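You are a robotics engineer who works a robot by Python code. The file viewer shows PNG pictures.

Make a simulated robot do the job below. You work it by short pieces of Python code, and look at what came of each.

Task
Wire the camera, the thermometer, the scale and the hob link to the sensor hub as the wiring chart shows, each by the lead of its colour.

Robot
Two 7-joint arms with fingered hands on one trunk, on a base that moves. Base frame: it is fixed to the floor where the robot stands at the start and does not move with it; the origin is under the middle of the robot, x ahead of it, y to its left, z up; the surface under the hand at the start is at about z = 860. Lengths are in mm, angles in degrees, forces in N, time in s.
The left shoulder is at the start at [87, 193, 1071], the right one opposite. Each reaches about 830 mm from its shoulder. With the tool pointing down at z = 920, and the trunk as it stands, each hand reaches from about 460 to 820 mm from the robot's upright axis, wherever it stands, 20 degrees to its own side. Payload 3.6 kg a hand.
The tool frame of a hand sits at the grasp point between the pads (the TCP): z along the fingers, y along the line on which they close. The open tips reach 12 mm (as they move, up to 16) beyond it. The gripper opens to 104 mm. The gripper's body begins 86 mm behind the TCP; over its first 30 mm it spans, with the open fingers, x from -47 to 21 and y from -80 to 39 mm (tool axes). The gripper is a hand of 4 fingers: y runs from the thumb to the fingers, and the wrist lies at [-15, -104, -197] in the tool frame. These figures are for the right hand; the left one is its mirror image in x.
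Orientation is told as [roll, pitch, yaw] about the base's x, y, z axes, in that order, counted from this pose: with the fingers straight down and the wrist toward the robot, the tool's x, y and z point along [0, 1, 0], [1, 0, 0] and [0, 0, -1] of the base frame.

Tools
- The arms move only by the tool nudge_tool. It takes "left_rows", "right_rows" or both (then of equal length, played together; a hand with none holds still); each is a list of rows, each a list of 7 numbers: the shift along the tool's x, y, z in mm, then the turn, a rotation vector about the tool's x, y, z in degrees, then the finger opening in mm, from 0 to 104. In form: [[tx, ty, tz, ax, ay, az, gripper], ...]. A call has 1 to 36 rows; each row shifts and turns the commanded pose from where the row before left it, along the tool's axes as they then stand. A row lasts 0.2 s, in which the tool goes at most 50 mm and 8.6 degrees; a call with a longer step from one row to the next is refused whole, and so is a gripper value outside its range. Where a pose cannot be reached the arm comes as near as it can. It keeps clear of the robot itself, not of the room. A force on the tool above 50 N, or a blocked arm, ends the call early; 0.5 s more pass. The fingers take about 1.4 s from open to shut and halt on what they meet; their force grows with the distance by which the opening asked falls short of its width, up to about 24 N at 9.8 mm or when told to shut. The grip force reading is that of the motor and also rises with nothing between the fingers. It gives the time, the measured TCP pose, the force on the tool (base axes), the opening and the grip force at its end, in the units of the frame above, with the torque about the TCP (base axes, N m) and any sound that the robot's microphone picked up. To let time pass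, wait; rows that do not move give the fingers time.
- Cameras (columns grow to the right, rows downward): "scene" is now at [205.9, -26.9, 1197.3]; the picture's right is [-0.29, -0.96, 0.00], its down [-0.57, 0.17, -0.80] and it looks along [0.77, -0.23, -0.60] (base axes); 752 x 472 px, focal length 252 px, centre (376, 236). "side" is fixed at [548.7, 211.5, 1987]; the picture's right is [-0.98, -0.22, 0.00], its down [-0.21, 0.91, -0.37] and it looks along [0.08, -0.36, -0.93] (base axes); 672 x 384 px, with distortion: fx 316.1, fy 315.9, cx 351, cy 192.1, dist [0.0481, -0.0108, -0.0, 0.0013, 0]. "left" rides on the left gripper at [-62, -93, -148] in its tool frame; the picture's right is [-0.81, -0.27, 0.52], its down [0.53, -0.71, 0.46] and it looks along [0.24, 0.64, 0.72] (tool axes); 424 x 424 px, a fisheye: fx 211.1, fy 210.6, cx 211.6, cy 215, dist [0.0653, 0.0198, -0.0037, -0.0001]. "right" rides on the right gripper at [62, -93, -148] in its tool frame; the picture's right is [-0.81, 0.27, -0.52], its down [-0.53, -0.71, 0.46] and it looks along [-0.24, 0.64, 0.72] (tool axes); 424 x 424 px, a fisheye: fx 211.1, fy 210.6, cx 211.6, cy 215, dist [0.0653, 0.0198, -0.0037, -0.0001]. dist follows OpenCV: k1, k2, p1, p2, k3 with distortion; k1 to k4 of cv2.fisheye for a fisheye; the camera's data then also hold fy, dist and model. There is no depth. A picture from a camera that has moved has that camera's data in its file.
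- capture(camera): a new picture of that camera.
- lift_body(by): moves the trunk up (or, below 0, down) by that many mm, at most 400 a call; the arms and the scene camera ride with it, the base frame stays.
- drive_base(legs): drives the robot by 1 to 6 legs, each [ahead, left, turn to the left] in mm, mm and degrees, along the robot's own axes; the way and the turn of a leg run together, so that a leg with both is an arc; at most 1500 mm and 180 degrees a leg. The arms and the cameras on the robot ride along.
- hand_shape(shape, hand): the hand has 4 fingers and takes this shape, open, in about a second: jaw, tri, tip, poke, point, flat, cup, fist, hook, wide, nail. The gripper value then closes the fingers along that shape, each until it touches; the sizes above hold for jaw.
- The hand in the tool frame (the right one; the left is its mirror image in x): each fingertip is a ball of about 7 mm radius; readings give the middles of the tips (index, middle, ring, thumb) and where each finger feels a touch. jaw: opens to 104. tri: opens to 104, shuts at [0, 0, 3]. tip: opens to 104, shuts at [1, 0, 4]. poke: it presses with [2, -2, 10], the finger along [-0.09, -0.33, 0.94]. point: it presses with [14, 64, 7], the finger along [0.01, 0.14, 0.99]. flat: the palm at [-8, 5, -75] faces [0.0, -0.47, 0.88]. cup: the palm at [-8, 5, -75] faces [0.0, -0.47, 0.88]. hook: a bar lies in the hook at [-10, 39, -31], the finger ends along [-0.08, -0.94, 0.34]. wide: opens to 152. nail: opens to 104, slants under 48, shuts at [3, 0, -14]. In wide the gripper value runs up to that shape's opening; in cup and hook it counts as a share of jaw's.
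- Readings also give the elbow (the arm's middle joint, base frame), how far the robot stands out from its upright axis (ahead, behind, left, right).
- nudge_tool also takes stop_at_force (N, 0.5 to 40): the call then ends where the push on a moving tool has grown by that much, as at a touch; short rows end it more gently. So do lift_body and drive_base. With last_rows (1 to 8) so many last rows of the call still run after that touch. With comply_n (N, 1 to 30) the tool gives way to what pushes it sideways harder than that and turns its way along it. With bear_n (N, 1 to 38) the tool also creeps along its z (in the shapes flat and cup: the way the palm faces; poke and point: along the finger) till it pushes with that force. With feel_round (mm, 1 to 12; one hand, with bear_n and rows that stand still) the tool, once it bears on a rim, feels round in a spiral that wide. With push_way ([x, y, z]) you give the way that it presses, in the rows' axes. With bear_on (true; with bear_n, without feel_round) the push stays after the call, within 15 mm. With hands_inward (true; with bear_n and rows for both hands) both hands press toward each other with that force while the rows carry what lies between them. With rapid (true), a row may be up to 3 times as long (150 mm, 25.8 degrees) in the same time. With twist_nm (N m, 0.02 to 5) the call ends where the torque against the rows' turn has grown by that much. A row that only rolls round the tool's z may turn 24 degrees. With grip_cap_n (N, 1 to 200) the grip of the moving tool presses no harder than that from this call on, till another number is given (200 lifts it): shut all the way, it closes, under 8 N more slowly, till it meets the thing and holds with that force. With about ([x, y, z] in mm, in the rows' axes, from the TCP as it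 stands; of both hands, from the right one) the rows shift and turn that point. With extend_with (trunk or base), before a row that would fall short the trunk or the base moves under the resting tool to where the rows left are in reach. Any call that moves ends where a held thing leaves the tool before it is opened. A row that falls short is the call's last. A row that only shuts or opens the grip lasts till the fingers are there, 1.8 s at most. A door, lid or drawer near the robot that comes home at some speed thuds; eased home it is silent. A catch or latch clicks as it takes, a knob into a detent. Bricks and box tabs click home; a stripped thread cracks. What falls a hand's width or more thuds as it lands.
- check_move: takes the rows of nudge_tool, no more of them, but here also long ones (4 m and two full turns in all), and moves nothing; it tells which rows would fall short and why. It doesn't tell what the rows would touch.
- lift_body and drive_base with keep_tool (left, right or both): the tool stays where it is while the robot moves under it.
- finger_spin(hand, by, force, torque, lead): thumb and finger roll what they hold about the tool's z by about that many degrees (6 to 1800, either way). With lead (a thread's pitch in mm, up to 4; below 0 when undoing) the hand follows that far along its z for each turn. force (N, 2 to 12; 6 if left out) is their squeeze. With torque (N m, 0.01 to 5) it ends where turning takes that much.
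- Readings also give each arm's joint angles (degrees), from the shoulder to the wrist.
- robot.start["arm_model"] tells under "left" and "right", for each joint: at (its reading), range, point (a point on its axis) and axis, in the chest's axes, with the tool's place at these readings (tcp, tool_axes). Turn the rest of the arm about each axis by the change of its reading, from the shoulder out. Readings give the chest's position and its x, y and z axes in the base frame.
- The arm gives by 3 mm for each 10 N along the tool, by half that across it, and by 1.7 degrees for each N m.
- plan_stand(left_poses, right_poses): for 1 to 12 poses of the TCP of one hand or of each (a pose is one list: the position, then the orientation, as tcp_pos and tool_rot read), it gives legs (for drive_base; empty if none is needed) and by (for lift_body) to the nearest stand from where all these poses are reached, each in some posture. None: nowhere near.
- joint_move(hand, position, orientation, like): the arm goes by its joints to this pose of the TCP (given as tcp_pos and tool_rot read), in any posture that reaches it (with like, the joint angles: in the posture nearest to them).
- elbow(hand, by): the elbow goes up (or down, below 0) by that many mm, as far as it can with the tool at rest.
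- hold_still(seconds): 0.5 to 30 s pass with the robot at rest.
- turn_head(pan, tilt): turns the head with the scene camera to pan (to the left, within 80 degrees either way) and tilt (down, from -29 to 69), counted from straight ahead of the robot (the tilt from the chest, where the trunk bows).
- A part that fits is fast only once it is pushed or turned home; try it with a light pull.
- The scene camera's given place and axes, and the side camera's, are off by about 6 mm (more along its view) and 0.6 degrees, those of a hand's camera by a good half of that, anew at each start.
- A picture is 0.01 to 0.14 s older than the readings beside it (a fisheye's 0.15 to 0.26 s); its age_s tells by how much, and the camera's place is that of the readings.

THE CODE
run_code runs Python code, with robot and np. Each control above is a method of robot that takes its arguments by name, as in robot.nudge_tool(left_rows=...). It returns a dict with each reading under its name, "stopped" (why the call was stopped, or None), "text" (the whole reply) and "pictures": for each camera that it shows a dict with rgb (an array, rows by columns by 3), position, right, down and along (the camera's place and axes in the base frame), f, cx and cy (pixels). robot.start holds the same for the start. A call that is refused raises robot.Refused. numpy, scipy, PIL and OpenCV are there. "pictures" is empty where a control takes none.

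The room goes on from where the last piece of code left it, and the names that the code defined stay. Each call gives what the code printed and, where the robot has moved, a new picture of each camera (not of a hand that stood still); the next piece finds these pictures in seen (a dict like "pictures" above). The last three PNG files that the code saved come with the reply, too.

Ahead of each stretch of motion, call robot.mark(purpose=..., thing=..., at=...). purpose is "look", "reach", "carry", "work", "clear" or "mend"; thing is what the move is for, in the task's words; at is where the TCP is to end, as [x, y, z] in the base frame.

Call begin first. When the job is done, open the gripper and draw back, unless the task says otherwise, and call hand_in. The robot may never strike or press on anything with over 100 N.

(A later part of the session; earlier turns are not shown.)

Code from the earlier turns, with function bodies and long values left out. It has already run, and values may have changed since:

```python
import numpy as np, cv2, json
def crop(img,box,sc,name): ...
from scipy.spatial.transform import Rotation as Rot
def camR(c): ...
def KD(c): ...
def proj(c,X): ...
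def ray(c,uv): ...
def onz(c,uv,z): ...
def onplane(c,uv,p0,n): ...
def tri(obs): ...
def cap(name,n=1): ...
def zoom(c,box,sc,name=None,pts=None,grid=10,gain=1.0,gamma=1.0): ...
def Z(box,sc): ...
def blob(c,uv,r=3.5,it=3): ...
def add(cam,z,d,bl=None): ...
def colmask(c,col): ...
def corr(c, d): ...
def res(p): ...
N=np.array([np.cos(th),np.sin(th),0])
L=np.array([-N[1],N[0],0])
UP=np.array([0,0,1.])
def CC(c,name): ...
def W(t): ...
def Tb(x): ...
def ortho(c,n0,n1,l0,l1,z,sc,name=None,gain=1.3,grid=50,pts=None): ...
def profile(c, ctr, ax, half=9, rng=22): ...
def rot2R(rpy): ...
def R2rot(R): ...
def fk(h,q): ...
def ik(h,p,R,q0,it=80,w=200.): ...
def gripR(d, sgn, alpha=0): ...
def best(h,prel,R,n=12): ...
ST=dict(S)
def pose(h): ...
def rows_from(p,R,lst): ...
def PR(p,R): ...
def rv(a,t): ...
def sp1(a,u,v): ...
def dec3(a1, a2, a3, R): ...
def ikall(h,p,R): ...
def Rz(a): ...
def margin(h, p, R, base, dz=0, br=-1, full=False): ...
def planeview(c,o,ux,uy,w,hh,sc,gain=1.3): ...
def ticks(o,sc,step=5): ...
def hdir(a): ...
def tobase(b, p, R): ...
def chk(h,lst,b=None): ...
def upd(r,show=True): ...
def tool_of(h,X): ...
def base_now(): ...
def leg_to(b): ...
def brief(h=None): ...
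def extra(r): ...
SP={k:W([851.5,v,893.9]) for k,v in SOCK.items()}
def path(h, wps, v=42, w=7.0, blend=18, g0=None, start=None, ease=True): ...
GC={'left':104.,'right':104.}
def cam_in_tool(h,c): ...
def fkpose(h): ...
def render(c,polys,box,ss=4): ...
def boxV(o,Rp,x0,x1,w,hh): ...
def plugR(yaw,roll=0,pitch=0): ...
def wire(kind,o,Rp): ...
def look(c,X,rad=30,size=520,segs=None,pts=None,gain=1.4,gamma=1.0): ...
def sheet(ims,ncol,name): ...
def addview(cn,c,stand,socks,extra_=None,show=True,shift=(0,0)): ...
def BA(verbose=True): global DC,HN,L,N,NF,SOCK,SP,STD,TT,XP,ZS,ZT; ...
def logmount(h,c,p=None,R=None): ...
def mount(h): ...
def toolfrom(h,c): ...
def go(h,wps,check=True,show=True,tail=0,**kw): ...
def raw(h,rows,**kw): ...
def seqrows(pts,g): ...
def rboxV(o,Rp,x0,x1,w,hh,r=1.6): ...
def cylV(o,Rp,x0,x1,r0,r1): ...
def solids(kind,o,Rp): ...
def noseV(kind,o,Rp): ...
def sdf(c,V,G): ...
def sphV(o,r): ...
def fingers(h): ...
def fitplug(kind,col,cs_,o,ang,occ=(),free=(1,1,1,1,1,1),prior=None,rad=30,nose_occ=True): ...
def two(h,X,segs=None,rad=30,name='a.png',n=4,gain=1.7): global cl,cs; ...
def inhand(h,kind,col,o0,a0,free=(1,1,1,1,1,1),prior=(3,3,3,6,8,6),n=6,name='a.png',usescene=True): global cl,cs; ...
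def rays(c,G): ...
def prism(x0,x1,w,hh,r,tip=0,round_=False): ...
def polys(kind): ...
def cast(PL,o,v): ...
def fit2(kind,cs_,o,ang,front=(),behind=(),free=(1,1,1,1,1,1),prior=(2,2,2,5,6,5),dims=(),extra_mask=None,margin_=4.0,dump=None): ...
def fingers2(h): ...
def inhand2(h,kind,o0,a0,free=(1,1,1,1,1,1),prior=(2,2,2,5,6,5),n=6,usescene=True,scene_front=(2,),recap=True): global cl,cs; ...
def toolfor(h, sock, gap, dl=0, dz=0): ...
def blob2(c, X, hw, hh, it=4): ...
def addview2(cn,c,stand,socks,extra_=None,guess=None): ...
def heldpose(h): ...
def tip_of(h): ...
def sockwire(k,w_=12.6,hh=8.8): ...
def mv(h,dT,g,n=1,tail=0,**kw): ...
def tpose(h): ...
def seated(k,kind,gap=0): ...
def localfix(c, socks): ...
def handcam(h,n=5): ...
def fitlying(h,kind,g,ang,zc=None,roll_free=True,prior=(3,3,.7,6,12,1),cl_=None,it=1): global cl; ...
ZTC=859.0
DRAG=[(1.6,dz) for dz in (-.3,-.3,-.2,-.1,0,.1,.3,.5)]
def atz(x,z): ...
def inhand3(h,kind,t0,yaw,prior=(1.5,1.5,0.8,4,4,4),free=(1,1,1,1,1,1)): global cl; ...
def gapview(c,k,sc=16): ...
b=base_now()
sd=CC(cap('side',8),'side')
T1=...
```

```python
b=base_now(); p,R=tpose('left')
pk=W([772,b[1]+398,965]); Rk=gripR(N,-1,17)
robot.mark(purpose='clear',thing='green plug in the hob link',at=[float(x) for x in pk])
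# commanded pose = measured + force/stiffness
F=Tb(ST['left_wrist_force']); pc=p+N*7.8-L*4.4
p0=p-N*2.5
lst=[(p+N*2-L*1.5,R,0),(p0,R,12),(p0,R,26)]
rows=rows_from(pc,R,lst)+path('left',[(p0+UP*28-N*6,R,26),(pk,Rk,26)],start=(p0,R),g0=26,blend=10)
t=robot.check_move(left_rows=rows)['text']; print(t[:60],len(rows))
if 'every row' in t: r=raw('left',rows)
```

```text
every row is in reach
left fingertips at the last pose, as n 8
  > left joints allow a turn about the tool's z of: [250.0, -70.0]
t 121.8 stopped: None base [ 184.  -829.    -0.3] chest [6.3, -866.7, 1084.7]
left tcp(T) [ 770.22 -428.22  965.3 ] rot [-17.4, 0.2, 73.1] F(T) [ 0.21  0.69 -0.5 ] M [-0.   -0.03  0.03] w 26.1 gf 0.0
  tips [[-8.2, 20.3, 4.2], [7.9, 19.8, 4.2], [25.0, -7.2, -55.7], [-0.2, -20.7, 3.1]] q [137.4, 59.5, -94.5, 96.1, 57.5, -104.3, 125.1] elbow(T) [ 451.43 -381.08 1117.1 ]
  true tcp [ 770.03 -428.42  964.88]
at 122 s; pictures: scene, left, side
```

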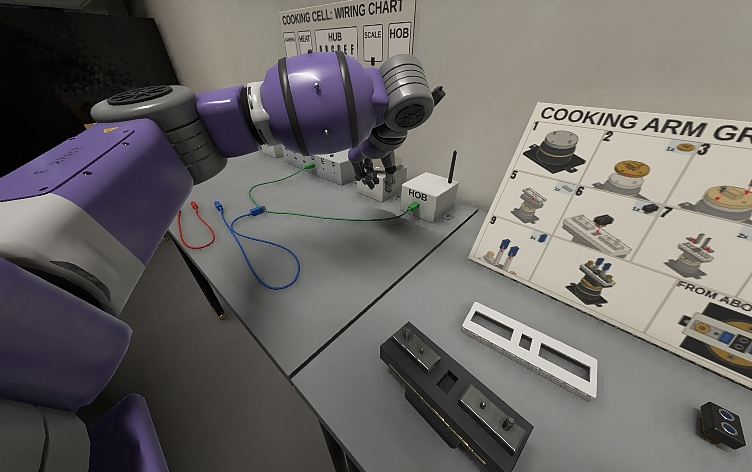

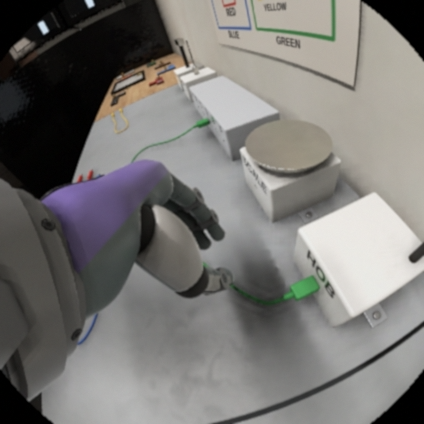

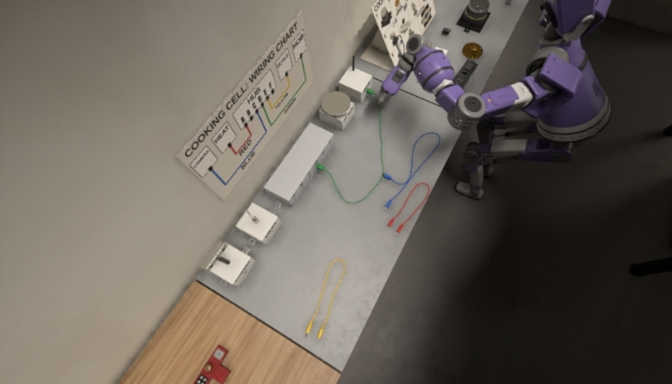

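```python
def hraw(h,n=6):
    c=cap(h,n); p,R=tpose(h); t,Rm=mount(h); c['position']=p+R@t; M=(R@Rm).T; c['right'],c['down'],c['along']=M; return c
l10=hraw('left'); s10=cap('scene',4)
sheet([look(CC(c,nm),SP[k],size=400,rad=30,gain=1.3,segs=sockwire(k,5,5)) for c,nm in[(l10,'left'),(s10,'scene')] for k in['SCALE','F','E']],3,'a.png')
robot.mark(purpose='reach',thing='green plug in hub socket D',at=[float(x) for x in SP['D']-N*24+UP*3])
r=upd(robot.drive_base(legs=[leg_to((172,-465,0))]),False); extra(r); brief('left')
```

```text
t 125.6 stopped: None base [ 171.6 -466.4    0.2] chest [96.5, -516.0, 1084.8]
left tcp(T) [754.11 -63.78 964.3 ] rot [-17.4, 0.3, 73.4] F(T) [0.01 0.32 0.1 ] M [-0.01 -0.    0.02] w 26.1 gf 0.0
  tips [[-8.2, 20.3, 4.2], [7.9, 19.8, 4.2], [25.0, -7.2, -55.7], [-0.2, -20.7, 3.1]] q [137.4, 59.4, -94.5, 96.1, 57.6, -104.3, 125.2] elbow(T) [ 434.07  -20.14 1111.6 ]
at 126 s; pictures: scene, right, left, side, a.png
```

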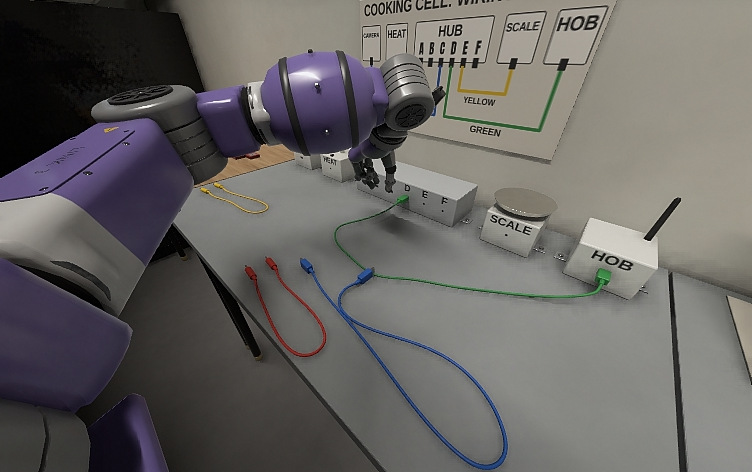

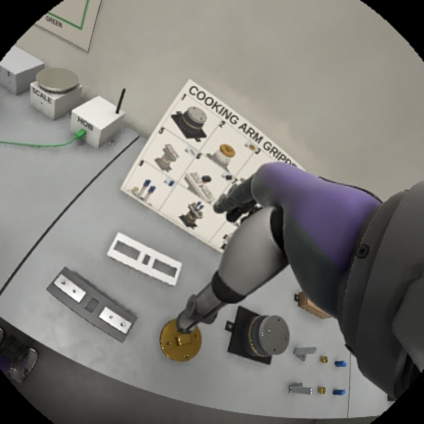

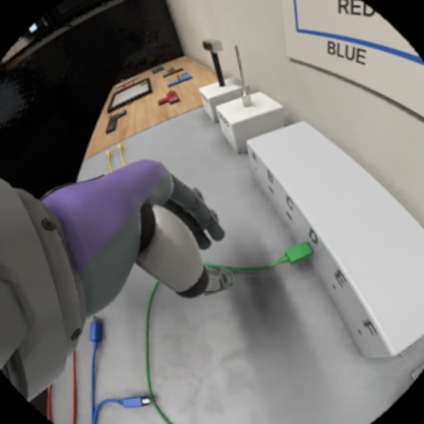

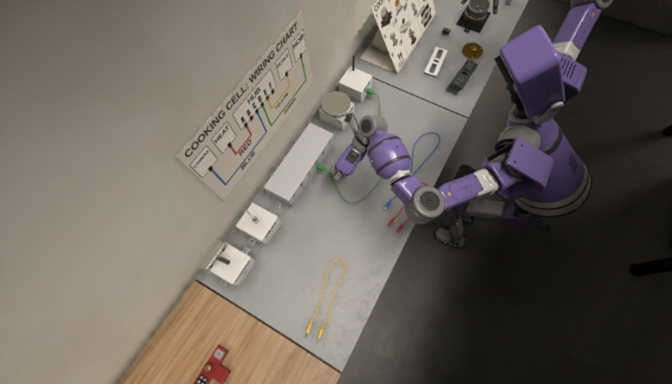

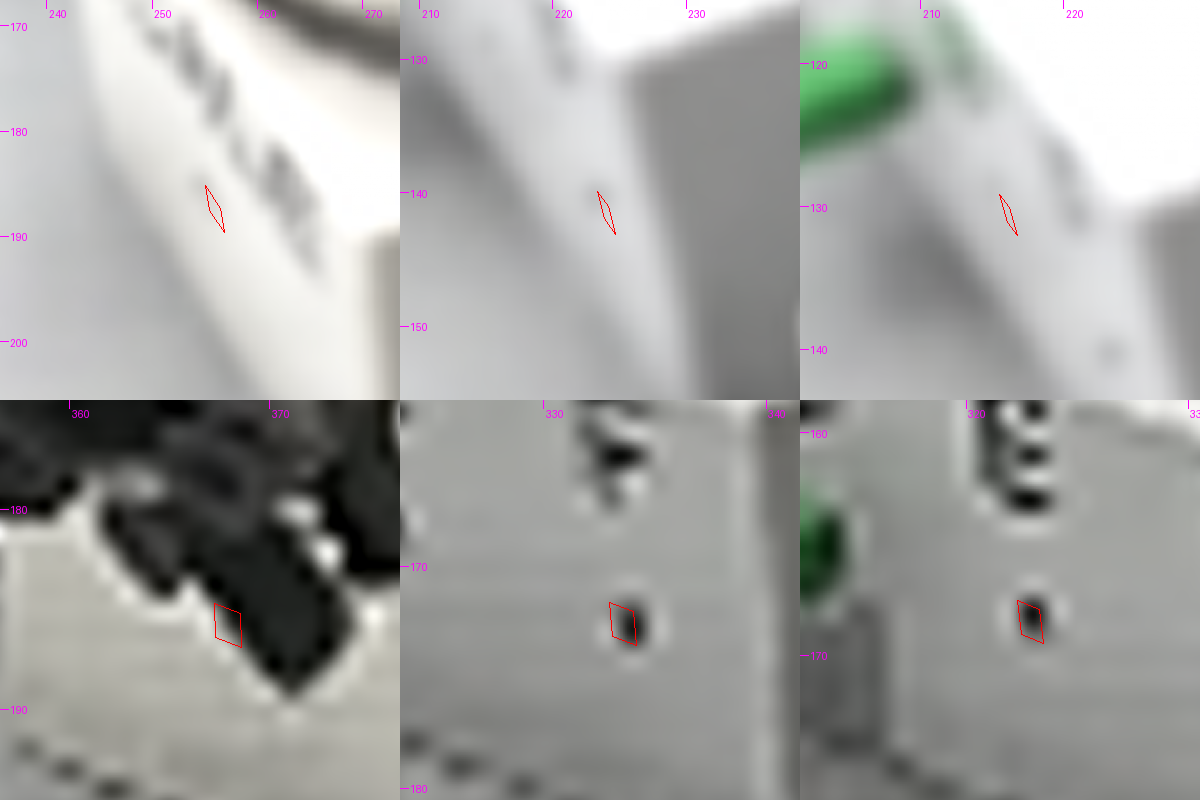

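```python
l11=hraw('left'); s11=cap('scene',4)
addview2('scene',s11,3,['E','F','SCALE'])
cl=CC(l11,'left'); cs=CC(s11,'scene')
o,a,cst,_=fit2('G',[cl],seated('D','G',2),[0,0,0],free=(1,1,0,1,0,0),prior=(3,3,1,5,5,5))
print('D plug',Tb(o-SP['D']),a,cst)
ims=[look(c,seated('D','G',0),size=500,rad=30,gain=1.4,segs=sg) for sg in[None,wire('G',o,plugR(*a))] for c in[cl,cs]]
sheet(ims,2,'a.png')
gB=W([599,-165,ZTC+8.2])
gB,aB,cst,_=fit2('B',[cl,cs],gB,[-3,90,0],free=(1,1,1,1,1,1),prior=(4,4,1.5,8,15,5),dump='c.png')
print('B1',Tb(gB),aB,cst)
sheet([look(c,gB,size=500,rad=35,gain=1.4,segs=sg) for sg in[None,wire('B',gB,plugR(*aB))] for c in[cl,cs]],2,'b.png')
```

```text
E [0.41 0.03] F [0.44 0.06] SCALE [0.55 0.11] 
D plug [-15.37  -2.21   0.  ] [-0.27  0.    0.  ] 445.78467854560483
B1 [ 598.3  -164.72  868.07] [-2.22 92.65  1.21] 940.8071070322667
at 126 s; pictures: a.png, c.png, b.png
```

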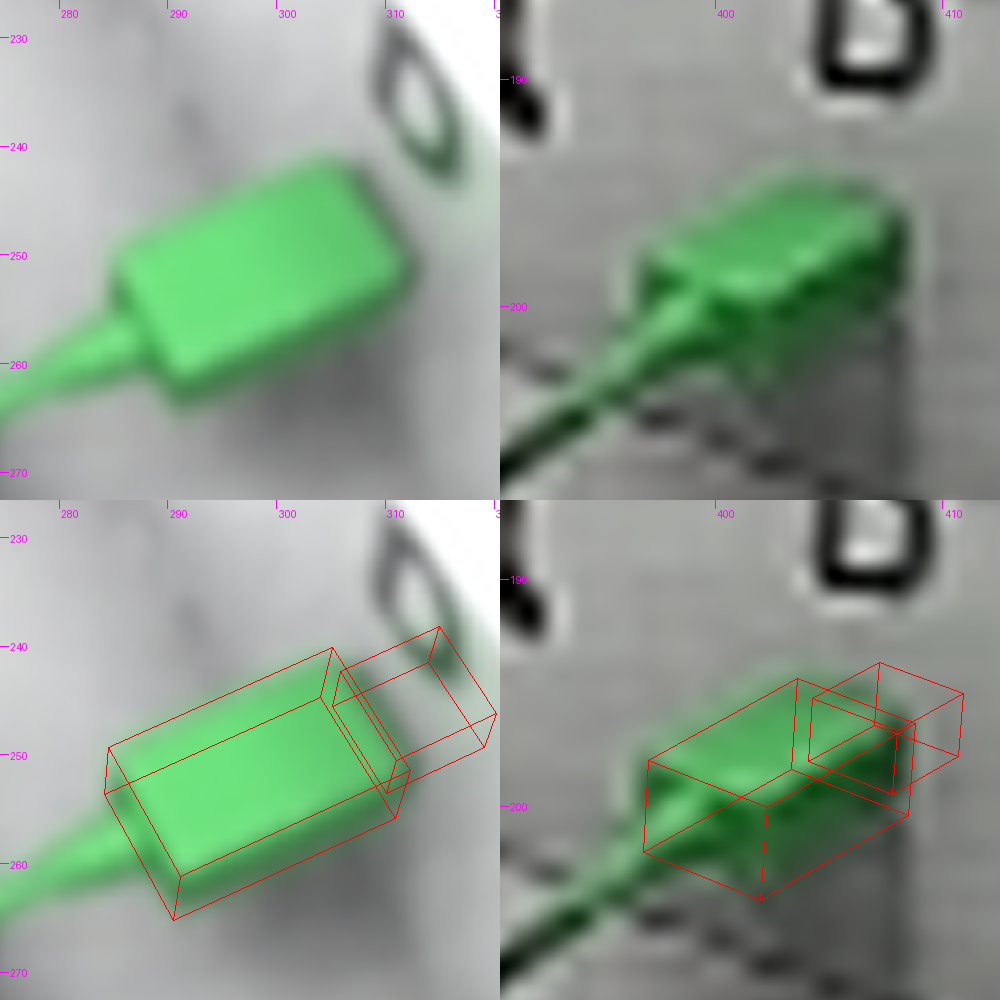

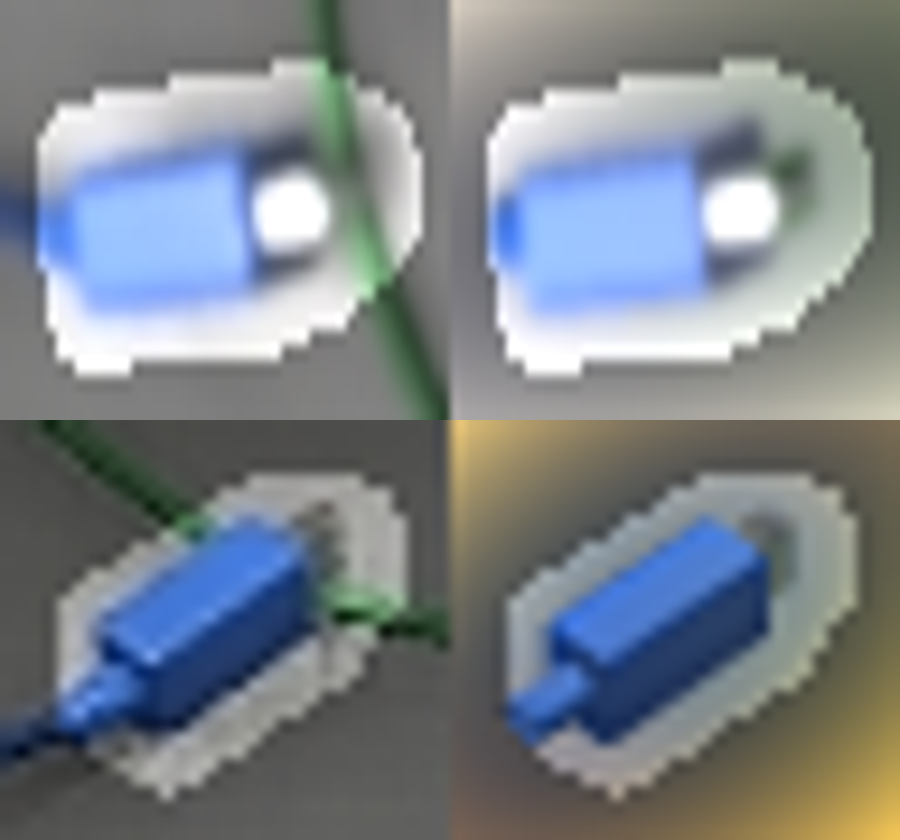

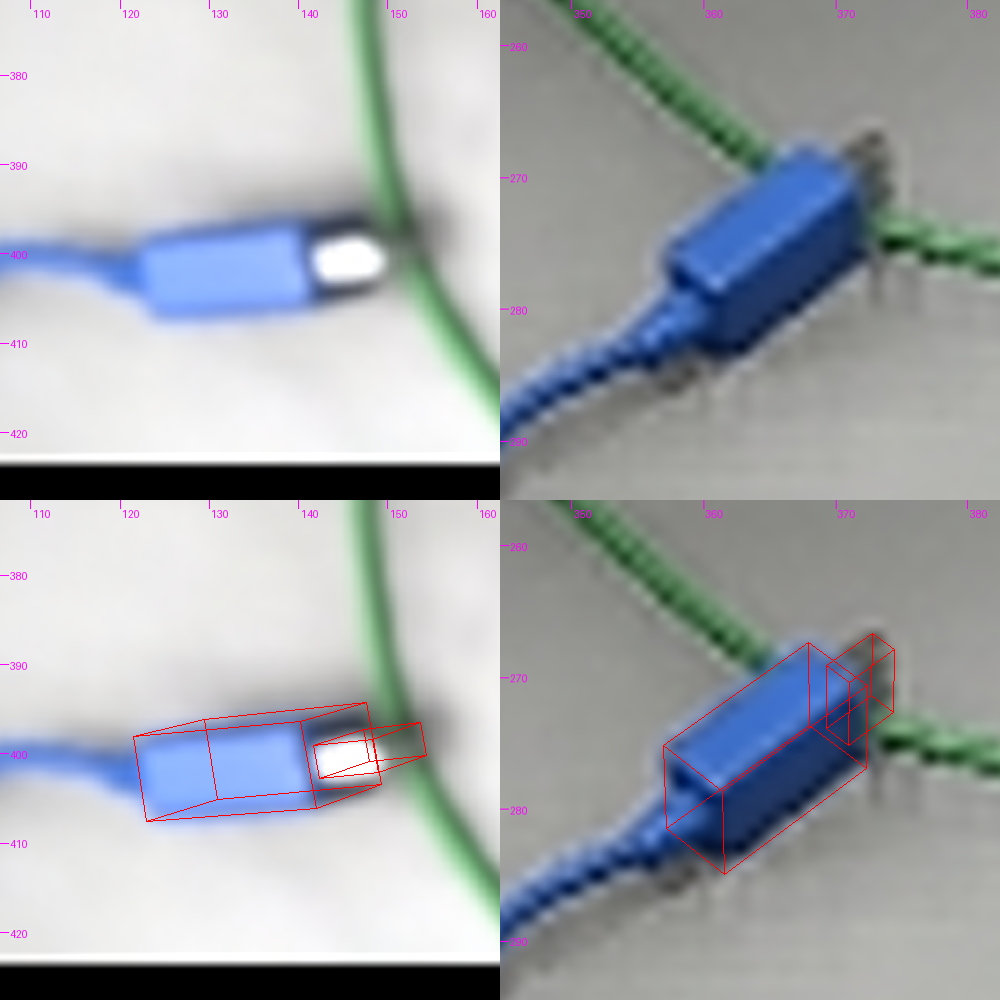

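```python
Rg=gripR(N,-1,17); pg=SP['D']-N*23.2-L*1.8+UP*2.2
r=go('left',[(pg+UP*24-N*6,Rg,26),(pg,Rg,25)],blend=10)
lh=handcam('left',8)
sheet([gapview(lh,'D')],1,'a.png')
```

```text
> left joints allow a turn about the tool's z of: [90.0, -50.0]
t 127.2 stopped: None base [ 171.6 -466.2    0.2] chest [98.7, -514.8, 1080.5]
left tcp(T) [830.09 -65.27 897.  ] rot [-16.9, -0.1, 73.6] F(T) [-0.49  0.59  0.8 ] M [-0.02 -0.01  0.01] w 24.8 gf 0.0
  tips [[-8.5, 19.2, 3.4], [7.9, 19.8, 4.2], [25.0, -7.2, -55.7], [-0.3, -19.5, 2.3]] q [130.6, 46.9, -98.4, 74.5, 55.2, -91.9, 123.0] elbow(T) [ 488.42  -67.09 1093.1 ]
  true tcp [830.63 -65.46 896.53] err [-0.94 -0.62  0.09] rot err [0.11 0.08 0.12]
at 127 s; pictures: scene, left, side, a.png
```

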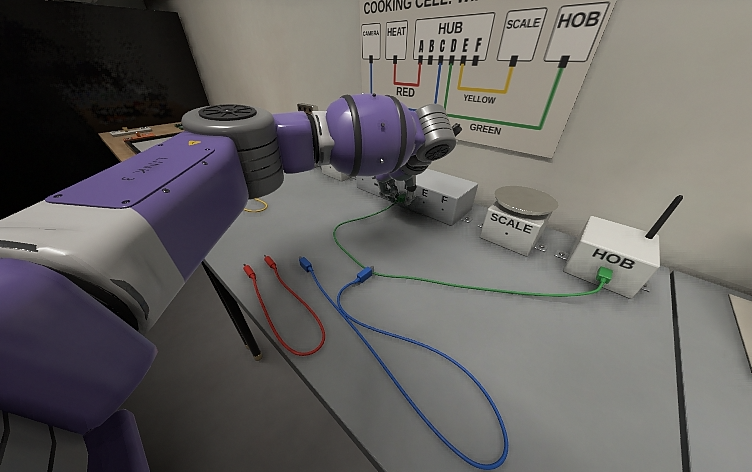

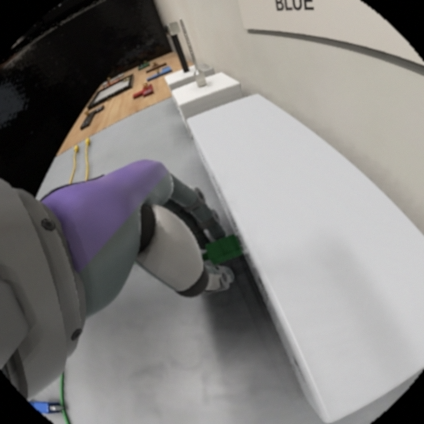

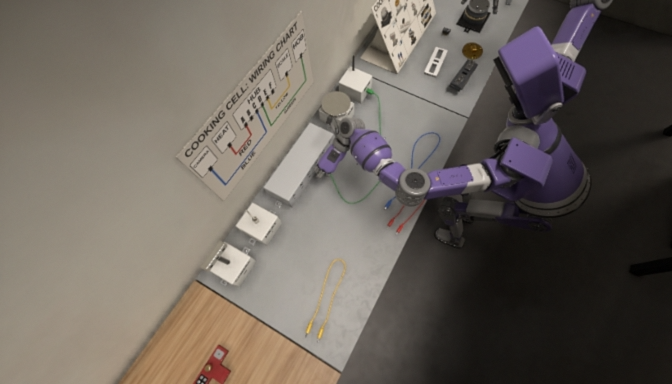

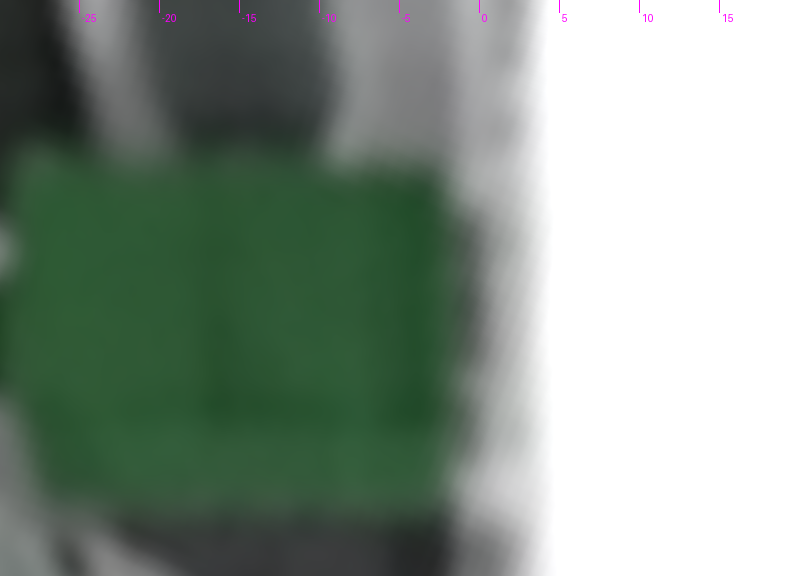

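```python
robot.mark(purpose='work',thing='push the green plug home in hub socket D',at=[float(x) for x in pg+N*4])
r=upd(robot.nudge_tool(left_rows=[[0]*7]),False); GC['left']=0
p,R=tpose('left'); pb=p.copy(); print(Tb(ST['left_wrist_force']),ST['left_width'],ST['left_grip_force'])
v=R.T@(-L*0.7)
r=raw('left',[list(v)+[0,0,0,0]]*5+[[0]*7]*5,bear_n=18,push_way=[float(x) for x in R.T@N])
li=handcam('left',8)
print(Tb(tpose('left')[0]-pb))
sheet([gapview(c,'D') for c in [lh,li]],2,'a.png')
```

```text
[-1.45  2.07  0.3 ] 10.8 17.9
  > left_mean force: [-14.97, 8.16, 0.07]
  > left_touch: [[-6.5, 9.6, 4.1], [8.8, 6.6, 3.4], -, [2.7, -6.5, 2.0]]
  > right_mean force: [-0.3, 0.19, -0.05]
  > left joints allow a turn about the tool's z of: [90.0, -40.0]
  > heard: snap
t 130.8 stopped: None base [ 171.5 -466.3    0.3] chest [95.3, -514.0, 1081.2]
left tcp(T) [833.86 -64.98 896.8 ] rot [-16.5, -0.2, 74.1] F(T) [-16.53   3.32   0.4 ] M [0.02 0.01 0.18] w 9.6 gf 24.1
  tips [[-8.1, 14.1, 5.0], [12.8, 8.2, 2.9], [25.1, -3.2, -66.0], [1.7, -11.2, 2.1]] q [130.2, 45.2, -98.2, 71.8, 55.2, -92.1, 122.3] elbow(T) [ 493.45  -71.02 1088.2 ]
  true tcp [833.83 -64.63 896.73]
[ 3.85 -1.64  0.15]
at 131 s; pictures: scene, left, side, a.png
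```

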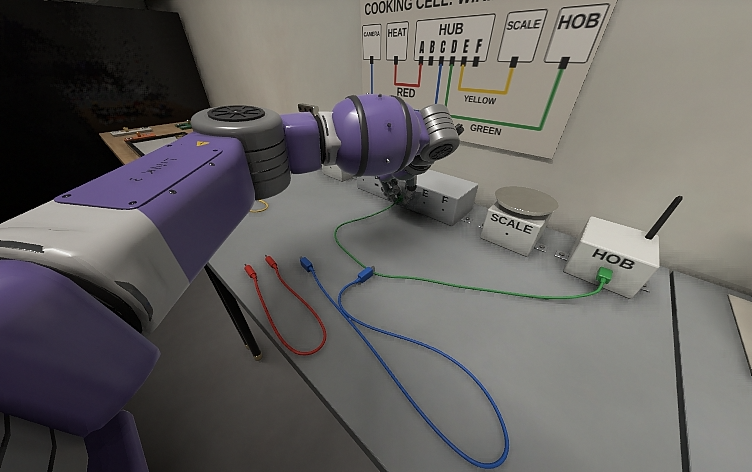

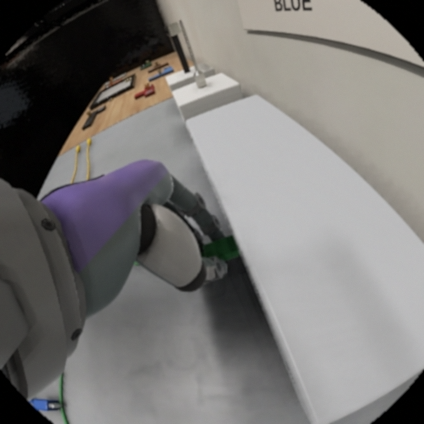

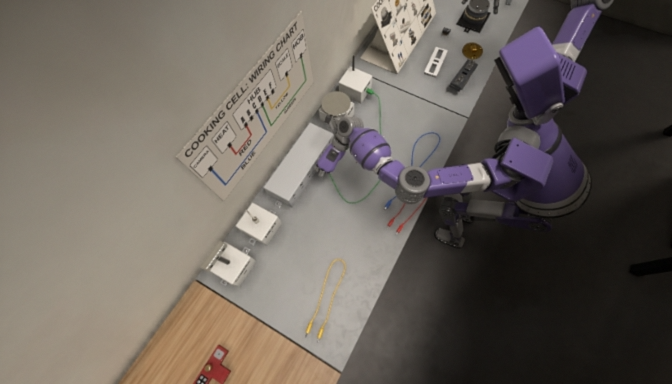

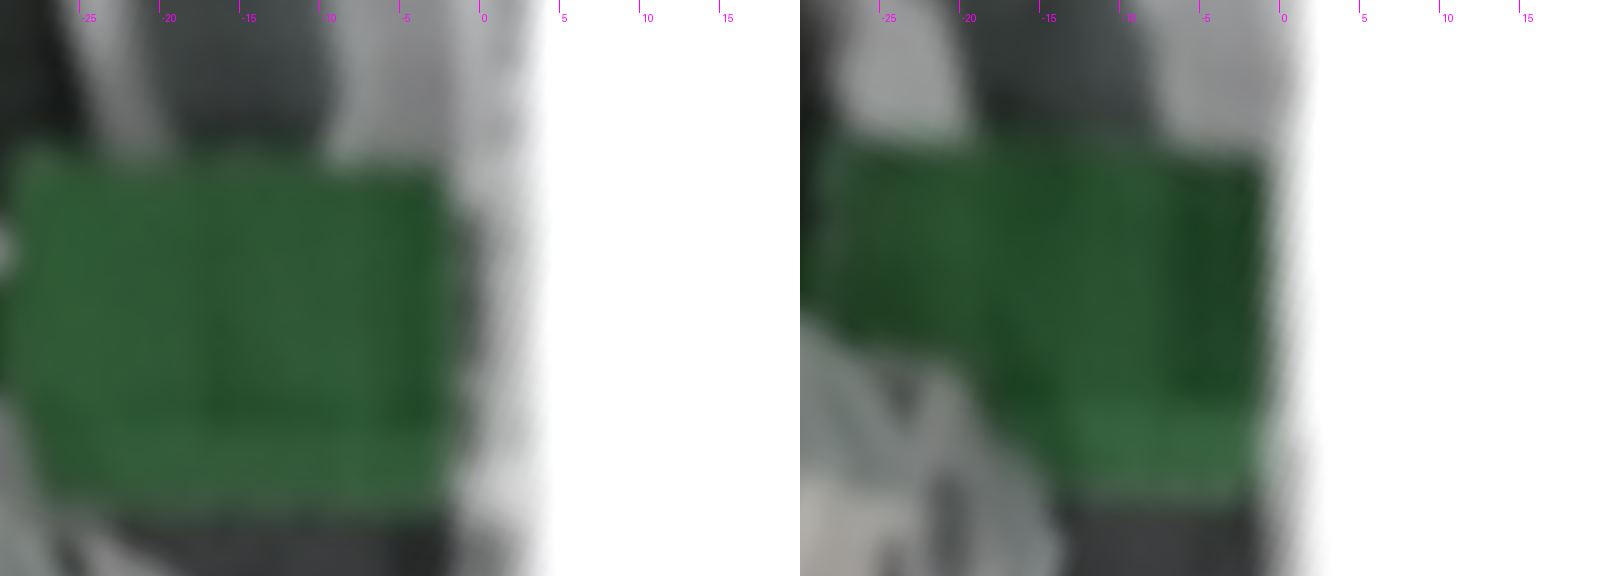

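```python
p,R=tpose('left')
d=hdir(aB[0]); Rh=gripR(d,-1,0.5); ph=atz(gB-10.6*Rh[:,1]-2.5*d,895)
robot.mark(purpose='clear',thing='green plug in hub socket D',at=[float(x) for x in p+UP*30-N*10])
pc=p+N*7.8-L*3.5; p0=p-N*2.5-L*0.5
lst=[(p+N*2-L*1.5,R,0),(p0,R,12),(p0,R,26)]
p1=p0+UP*30-N*10
rows=rows_from(pc,R,lst)+path('left',[(p1,R,26),(ph+UP*32+N*30+L*10,Rh,9),(ph,Rh,8)],start=(p0,R),g0=26,blend=12)
t=robot.check_move(left_rows=rows)['text']; print(t[:60],len(rows))
if 'every row' in t:
    robot.mark(purpose='reach',thing='blue lead, plug for the hub',at=[float(x) for x in ph])
    r=raw('left',rows); print('err',Tb(tpose('left')[0]-ph),Tb(np.degrees(Rot.from_matrix(tpose('left')[1]@Rh.T).as_rotvec())))
    g1,a1=fitlying('left','B',gB,[aB[0],90,0],it=2)
    two('left',g1,wire('B',g1,plugR(*a1)))
```

```text
every row is in reach
left fingertips at the last pose, as n 12
  > left joints allow a turn about the tool's z of: [310.0, -20.0]
t 134.1 stopped: None base [ 171.6 -466.2    0.2] chest [98.2, -514.8, 1080.5]
left tcp(T) [ 593.04 -173.26  892.4 ] rot [-1.0, 0.0, 70.6] F(T) [-0.58 -0.17  0.  ] M [ 0.   -0.01  0.  ] w 10.2 gf 8.6
  tips [[-8.5, 10.0, 3.1], [8.7, 9.6, 3.3], [24.6, -6.9, -56.0], [0.3, -9.0, 1.5]] q [147.4, 57.6, -112.2, 128.7, 81.0, -113.5, 152.9] elbow(T) [ 437.92  -24.31 1132.4 ]
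  true tcp [ 594.01 -173.53  892.64]
err [-1.38  1.69 -2.36] [-0.06 -0.49 -0.68]
plug [ 598.63 -165.81  867.52] [ 4.82 93.63  0.  ] 343 in tool [-3.79  7.96 25.18]
at 134 s; pictures: scene, left, side, a.png
```

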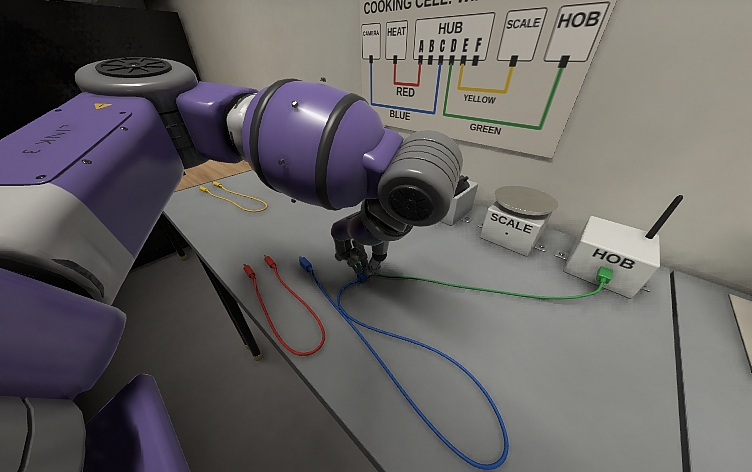

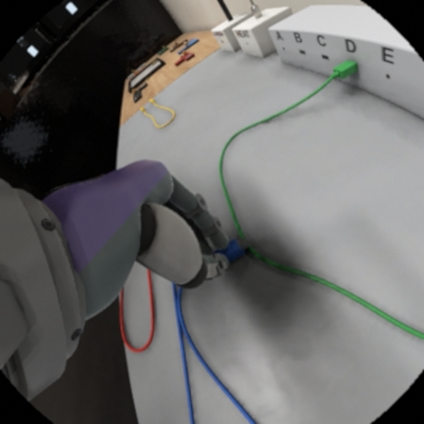

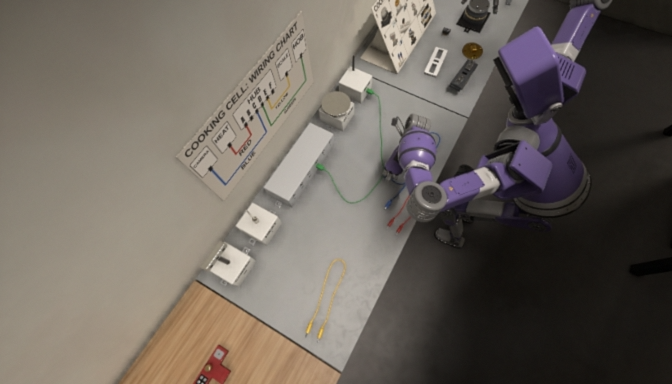

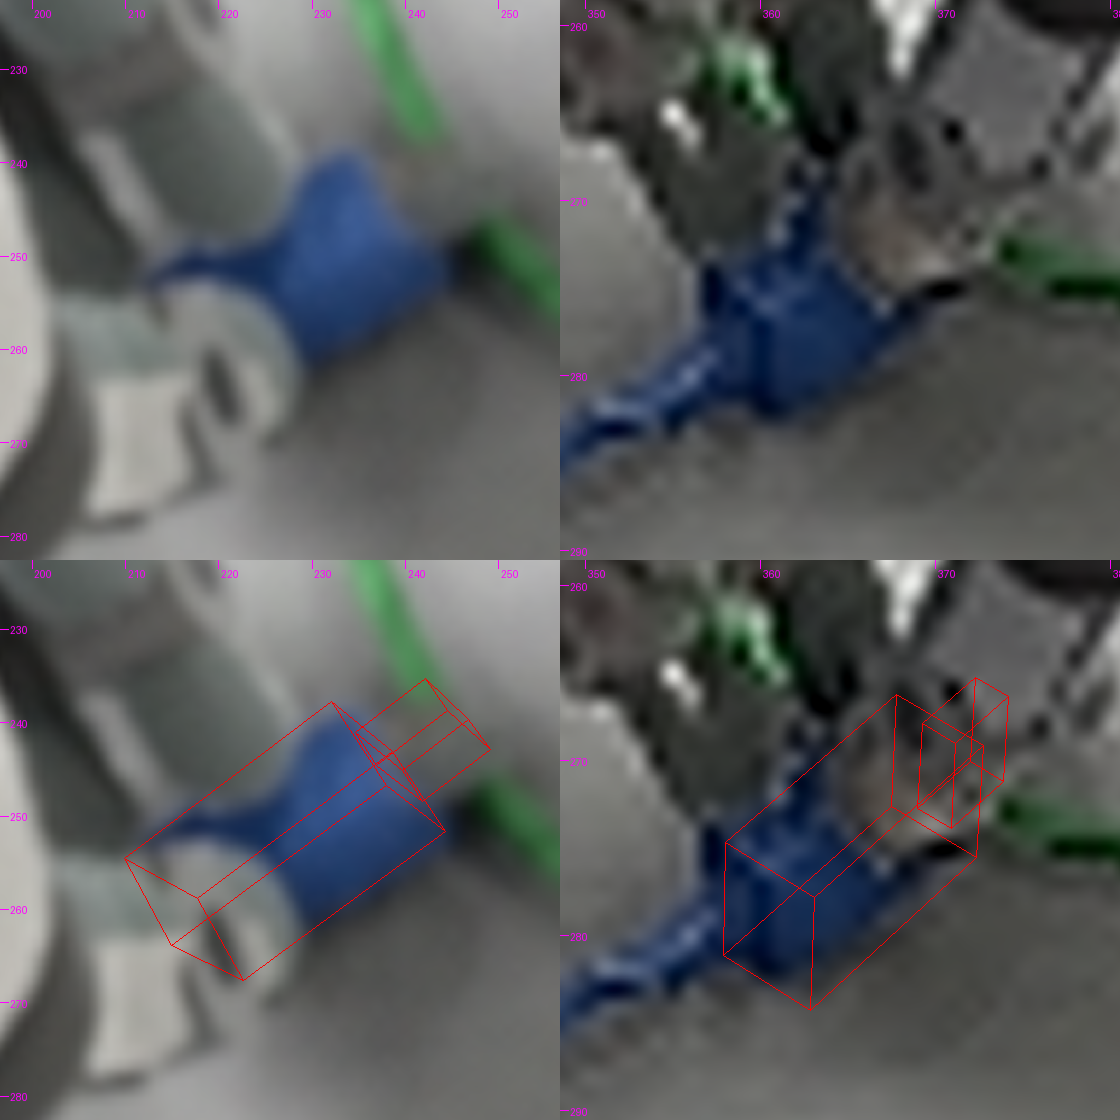

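```python
l12=hraw('left')
addview2('left',l12,3,['A','B','C','E'])
BA()
cl=handcam('left',6); F=fingers2('left'); p,R=tpose('left')
g1,a1,cst,_=fit2('B',[cl],atz(gB,867.9),[-2.2,90,0],front=[[F[2]]],behind=[F[:2]],free=(1,1,0,0,0,0),prior=(3,3,1,5,5,5))
print(Tb(g1),a1,cst,R.T@(g1-p),Tb(p))
gB2,aB2,cst,_=fit2('B',[CC(l11,'left'),CC(s11,'scene')],gB,[-3,90,0],free=(1,1,1,1,1,1),prior=(4,4,1.5,8,15,5)); print(Tb(gB2),aB2)
print(chk('left',[(p+R@np.array([0,0,4.]),R),(p+R@np.array([0,12,4.]),R),(p+R@np.array([0,30,11.]),R),(p+R@np.array([0,22,22.]),R)]))
print(ST['left_fingertips'])
```

```text
A [0.73 1.26] B [0.91 1.25] C [1.1  1.35] E [1.46 1.7 ] 
rms 0.5584236222109319 zs,zt,ztable,head,nface [894.23 931.19 860.1  -16.57 854.7 ]
{'CAM': 397.9, 'HEAT': 238.0, 'A': 92.9, 'B': 40.9, 'C': -11.1, 'D': -63.1, 'E': -115.3, 'F': -167.1, 'SCALE': -312.2, 'HOB': -472.3}
[[ 3.92  0.83 19.26  0.44  0.08  0.01]
 [-0.73 -1.68  0.55  0.19  0.06  0.25]
 [-0.61  1.86  3.27  0.01 -0.17  0.19]
 [ 1.7  -0.28 -0.77  0.11  0.04  0.16]]
view noise [0.42 0.58 0.47 0.16 0.02 0.11] stands [-0.1   0.21 -0.01 -0.17  0.05  0.   -0.1  -0.37 -0.01  0.09  0.68  0.01]
[ 598.92 -164.94  867.9 ] [-2.2 90.   0. ] 343.2997833458022 [-4.04  8.86 24.81] [ 594.01 -173.54  892.64]
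[ 598.18 -164.5   868.  ] [-1.8  92.29  0.36]
every row is in reach
[[-8.5, 10.0, 3.1], [8.7, 9.6, 3.3], [24.6, -6.9, -56.0], [0.3, -9.0, 1.5]]
at 134 s; pictures: scene, side
```

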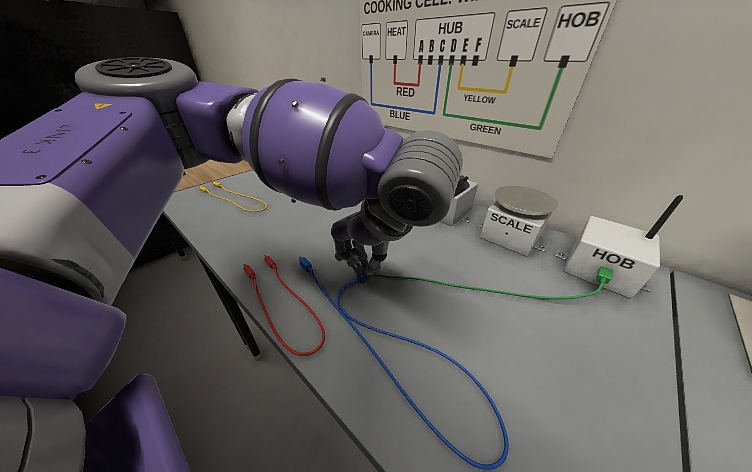

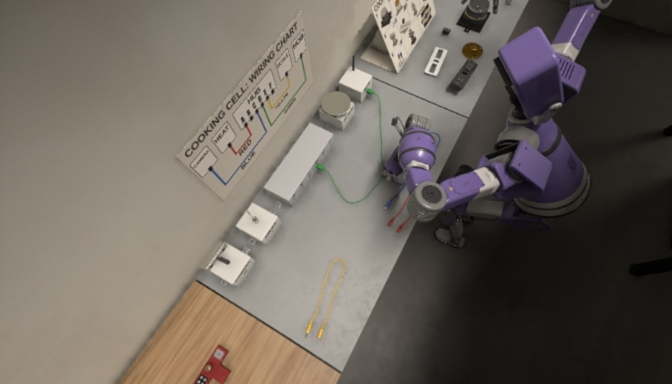

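```python
robot.mark(purpose='work',thing='roll the blue plug flat',at=[float(x) for x in p+R@np.array([0,29,11.])])
r=upd(robot.nudge_tool(left_rows=[[-1.3,-1.2,3.0,0,0,0,8]]),False); print(Tb(tpose('left')[0]),ST['left_fingertips'],Tb(ST['left_wrist_force']))
p_h=tpose('left')[0]
rows=[[0,0,1.5,0,0,0,8]]+[[0,0,0,0,0,0,8]]*3+[[0,a,b_,0,0,0,8] for a,b_ in DRAG]+[[0,0,0,0,0,0,8]]
r=raw('left',rows,bear_n=3.5)
p,R=tpose('left'); print('moved',R.T@(p-p_h))
def pivot_pose(g0,yaw,th):
    # plug that stood on edge at g0, tipped by th toward its left
    yv=hdir(yaw+90); t_=np.radians(th); e=atz(g0,ZTC+0.6)+yv*5.7
    return e+yv*(-5.7*np.cos(t_)+8.2*np.sin(t_))+UP*(5.7*np.sin(t_)+8.2*np.cos(t_))
gg=pivot_pose(g1,-2,38)
g2,a2=fitlying('left','B',gg,[-2,52,0],it=2,prior=(3,3,.7,3,15,1))
two('left',g2,wire('B',g2,plugR(*a2)))
```

```text
[ 594.83 -172.7   890.46] [[-9.0, 11.6, 3.6], [8.7, 11.1, 3.6], [25.3, -6.6, -54.7], [0.1, -11.5, 3.5]] [-0.39 -0.43  0.2 ]
  > left_touch: [-, [4.4, 10.8, 12.8], -, -]
  > left joints allow a turn about the tool's z of: [310.0, -20.0]
t 137.8 stopped: None base [ 171.6 -466.2    0.2] chest [98.1, -514.8, 1080.5]
left tcp(T) [ 594.93 -161.03  887.2 ] rot [-0.9, 0.1, 70.6] F(T) [-0.08  0.6   0.6 ] M [-0.    0.01  0.  ] w 8.6 gf 0.2
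  tips [[-9.0, 11.6, 3.6], [8.9, 13.6, 4.6], [25.3, -6.6, -54.7], [0.1, -11.5, 3.5]] q [146.6, 59.7, -112.7, 128.1, 78.6, -112.9, 150.5] elbow(T) [ 427.71  -15.26 1126.6 ]
  true tcp [ 594.99 -160.29  887.12]
moved [ 0.53 12.41  3.29]
plug [ 598.4  -158.95  868.98] [-3.06 53.46  0.  ] 253 in tool [-3.05  1.56 18.19]
at 138 s; pictures: scene, left, side, a.png
```

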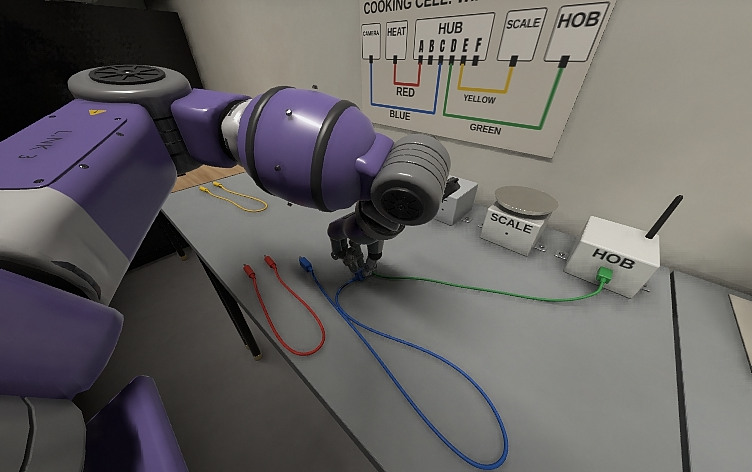

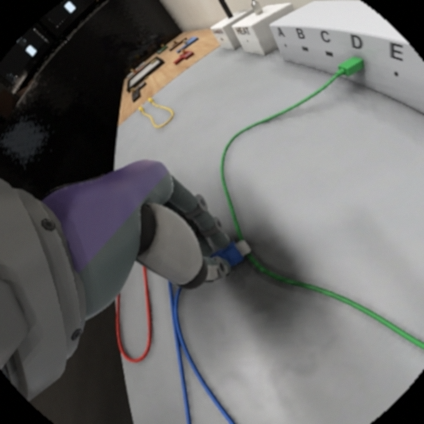

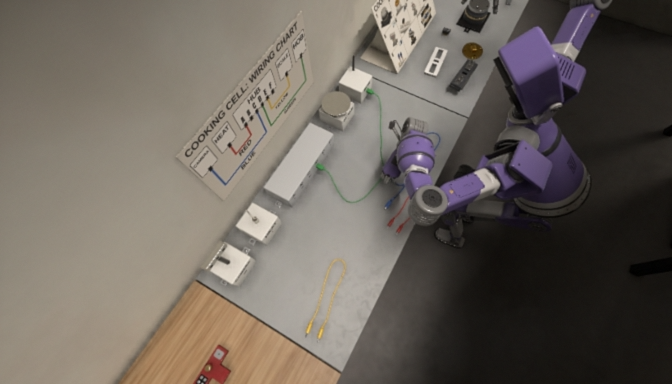

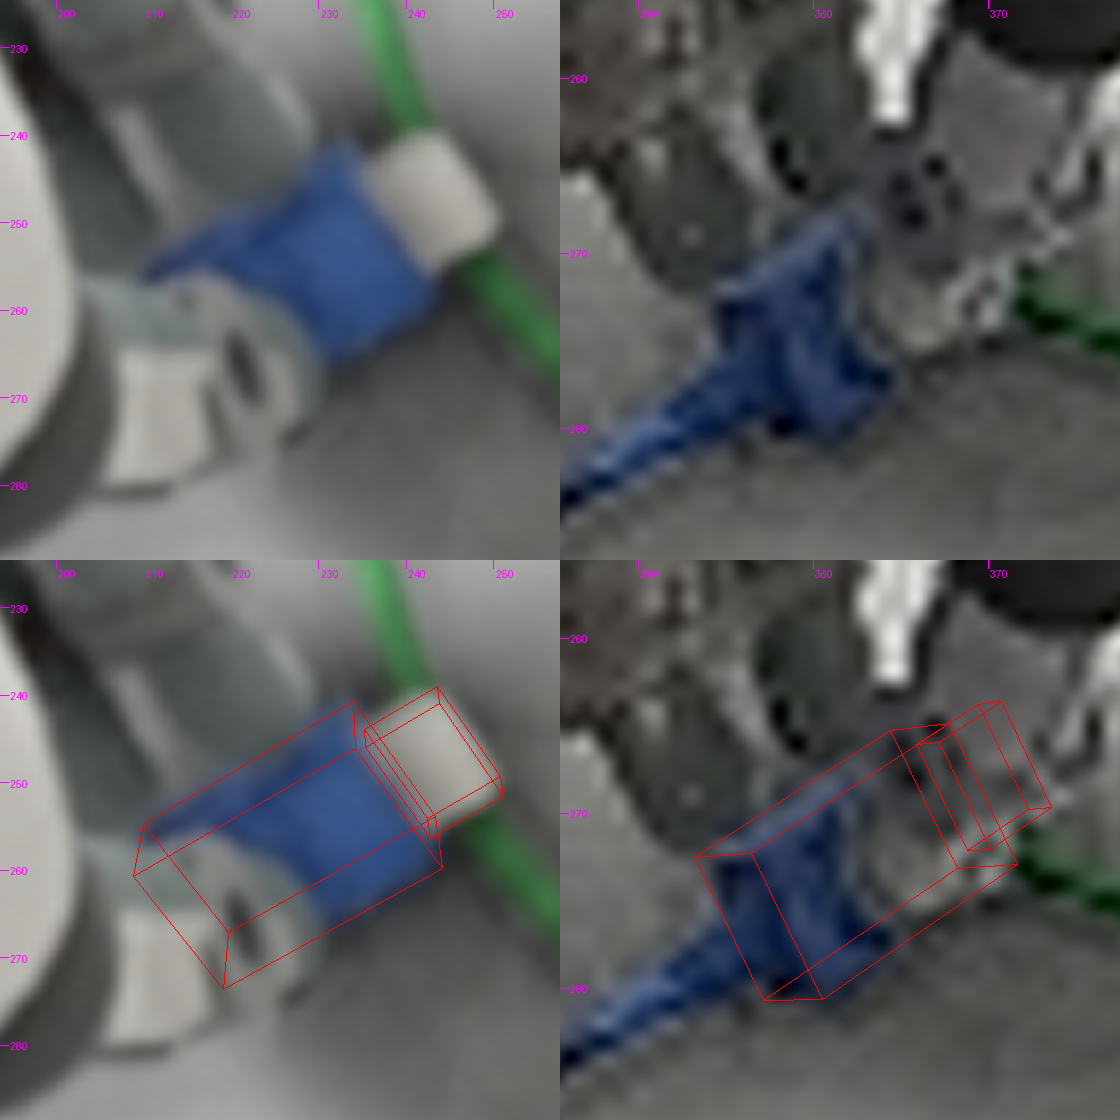

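```python
r=raw('left',[[0,a,b_,0,0,0,8] for a,b_ in [(1.4,1.9),(1.5,1.8),(1.7,1.6),(1.8,1.3)]])
p,R=tpose('left'); print('moved',R.T@(p-p_h))
g3,a3=fitlying('left','B',pivot_pose(g1,-2,47),[-2.5,43,0],it=2,prior=(3,3,.7,3,15,1))
two('left',g3,wire('B',g3,plugR(*a3)))
```

```text
> left_touch: [-, -, -, [-0.2, -8.1, 8.3]]
  > left joints allow a turn about the tool's z of: [310.0, -20.0]
t 139.1 stopped: None base [ 171.6 -466.2    0.2] chest [98.1, -514.8, 1080.5]
left tcp(T) [ 595.88 -155.11  882.4 ] rot [-0.9, 0.1, 70.6] F(T) [1.02 0.09 0.5 ] M [-0.02 -0.02  0.03] w 7.0 gf 0.0
  tips [[-8.7, 10.5, 4.5], [9.0, 11.0, 3.8], [25.3, -6.6, -54.7], [0.1, -11.5, 3.5]] q [146.1, 60.7, -113.2, 128.0, 77.2, -112.4, 149.6] elbow(T) [ 423.04  -14.98 1122.9 ]
  true tcp [ 596.18 -155.08  882.76]
moved [-0.33 17.68  7.66]
plug [ 599.39 -157.5   868.73] [-2.22 40.56  0.  ] 230 in tool [-3.1  -2.22 14.09]
at 139 s; pictures: scene, left, side, a.png
```

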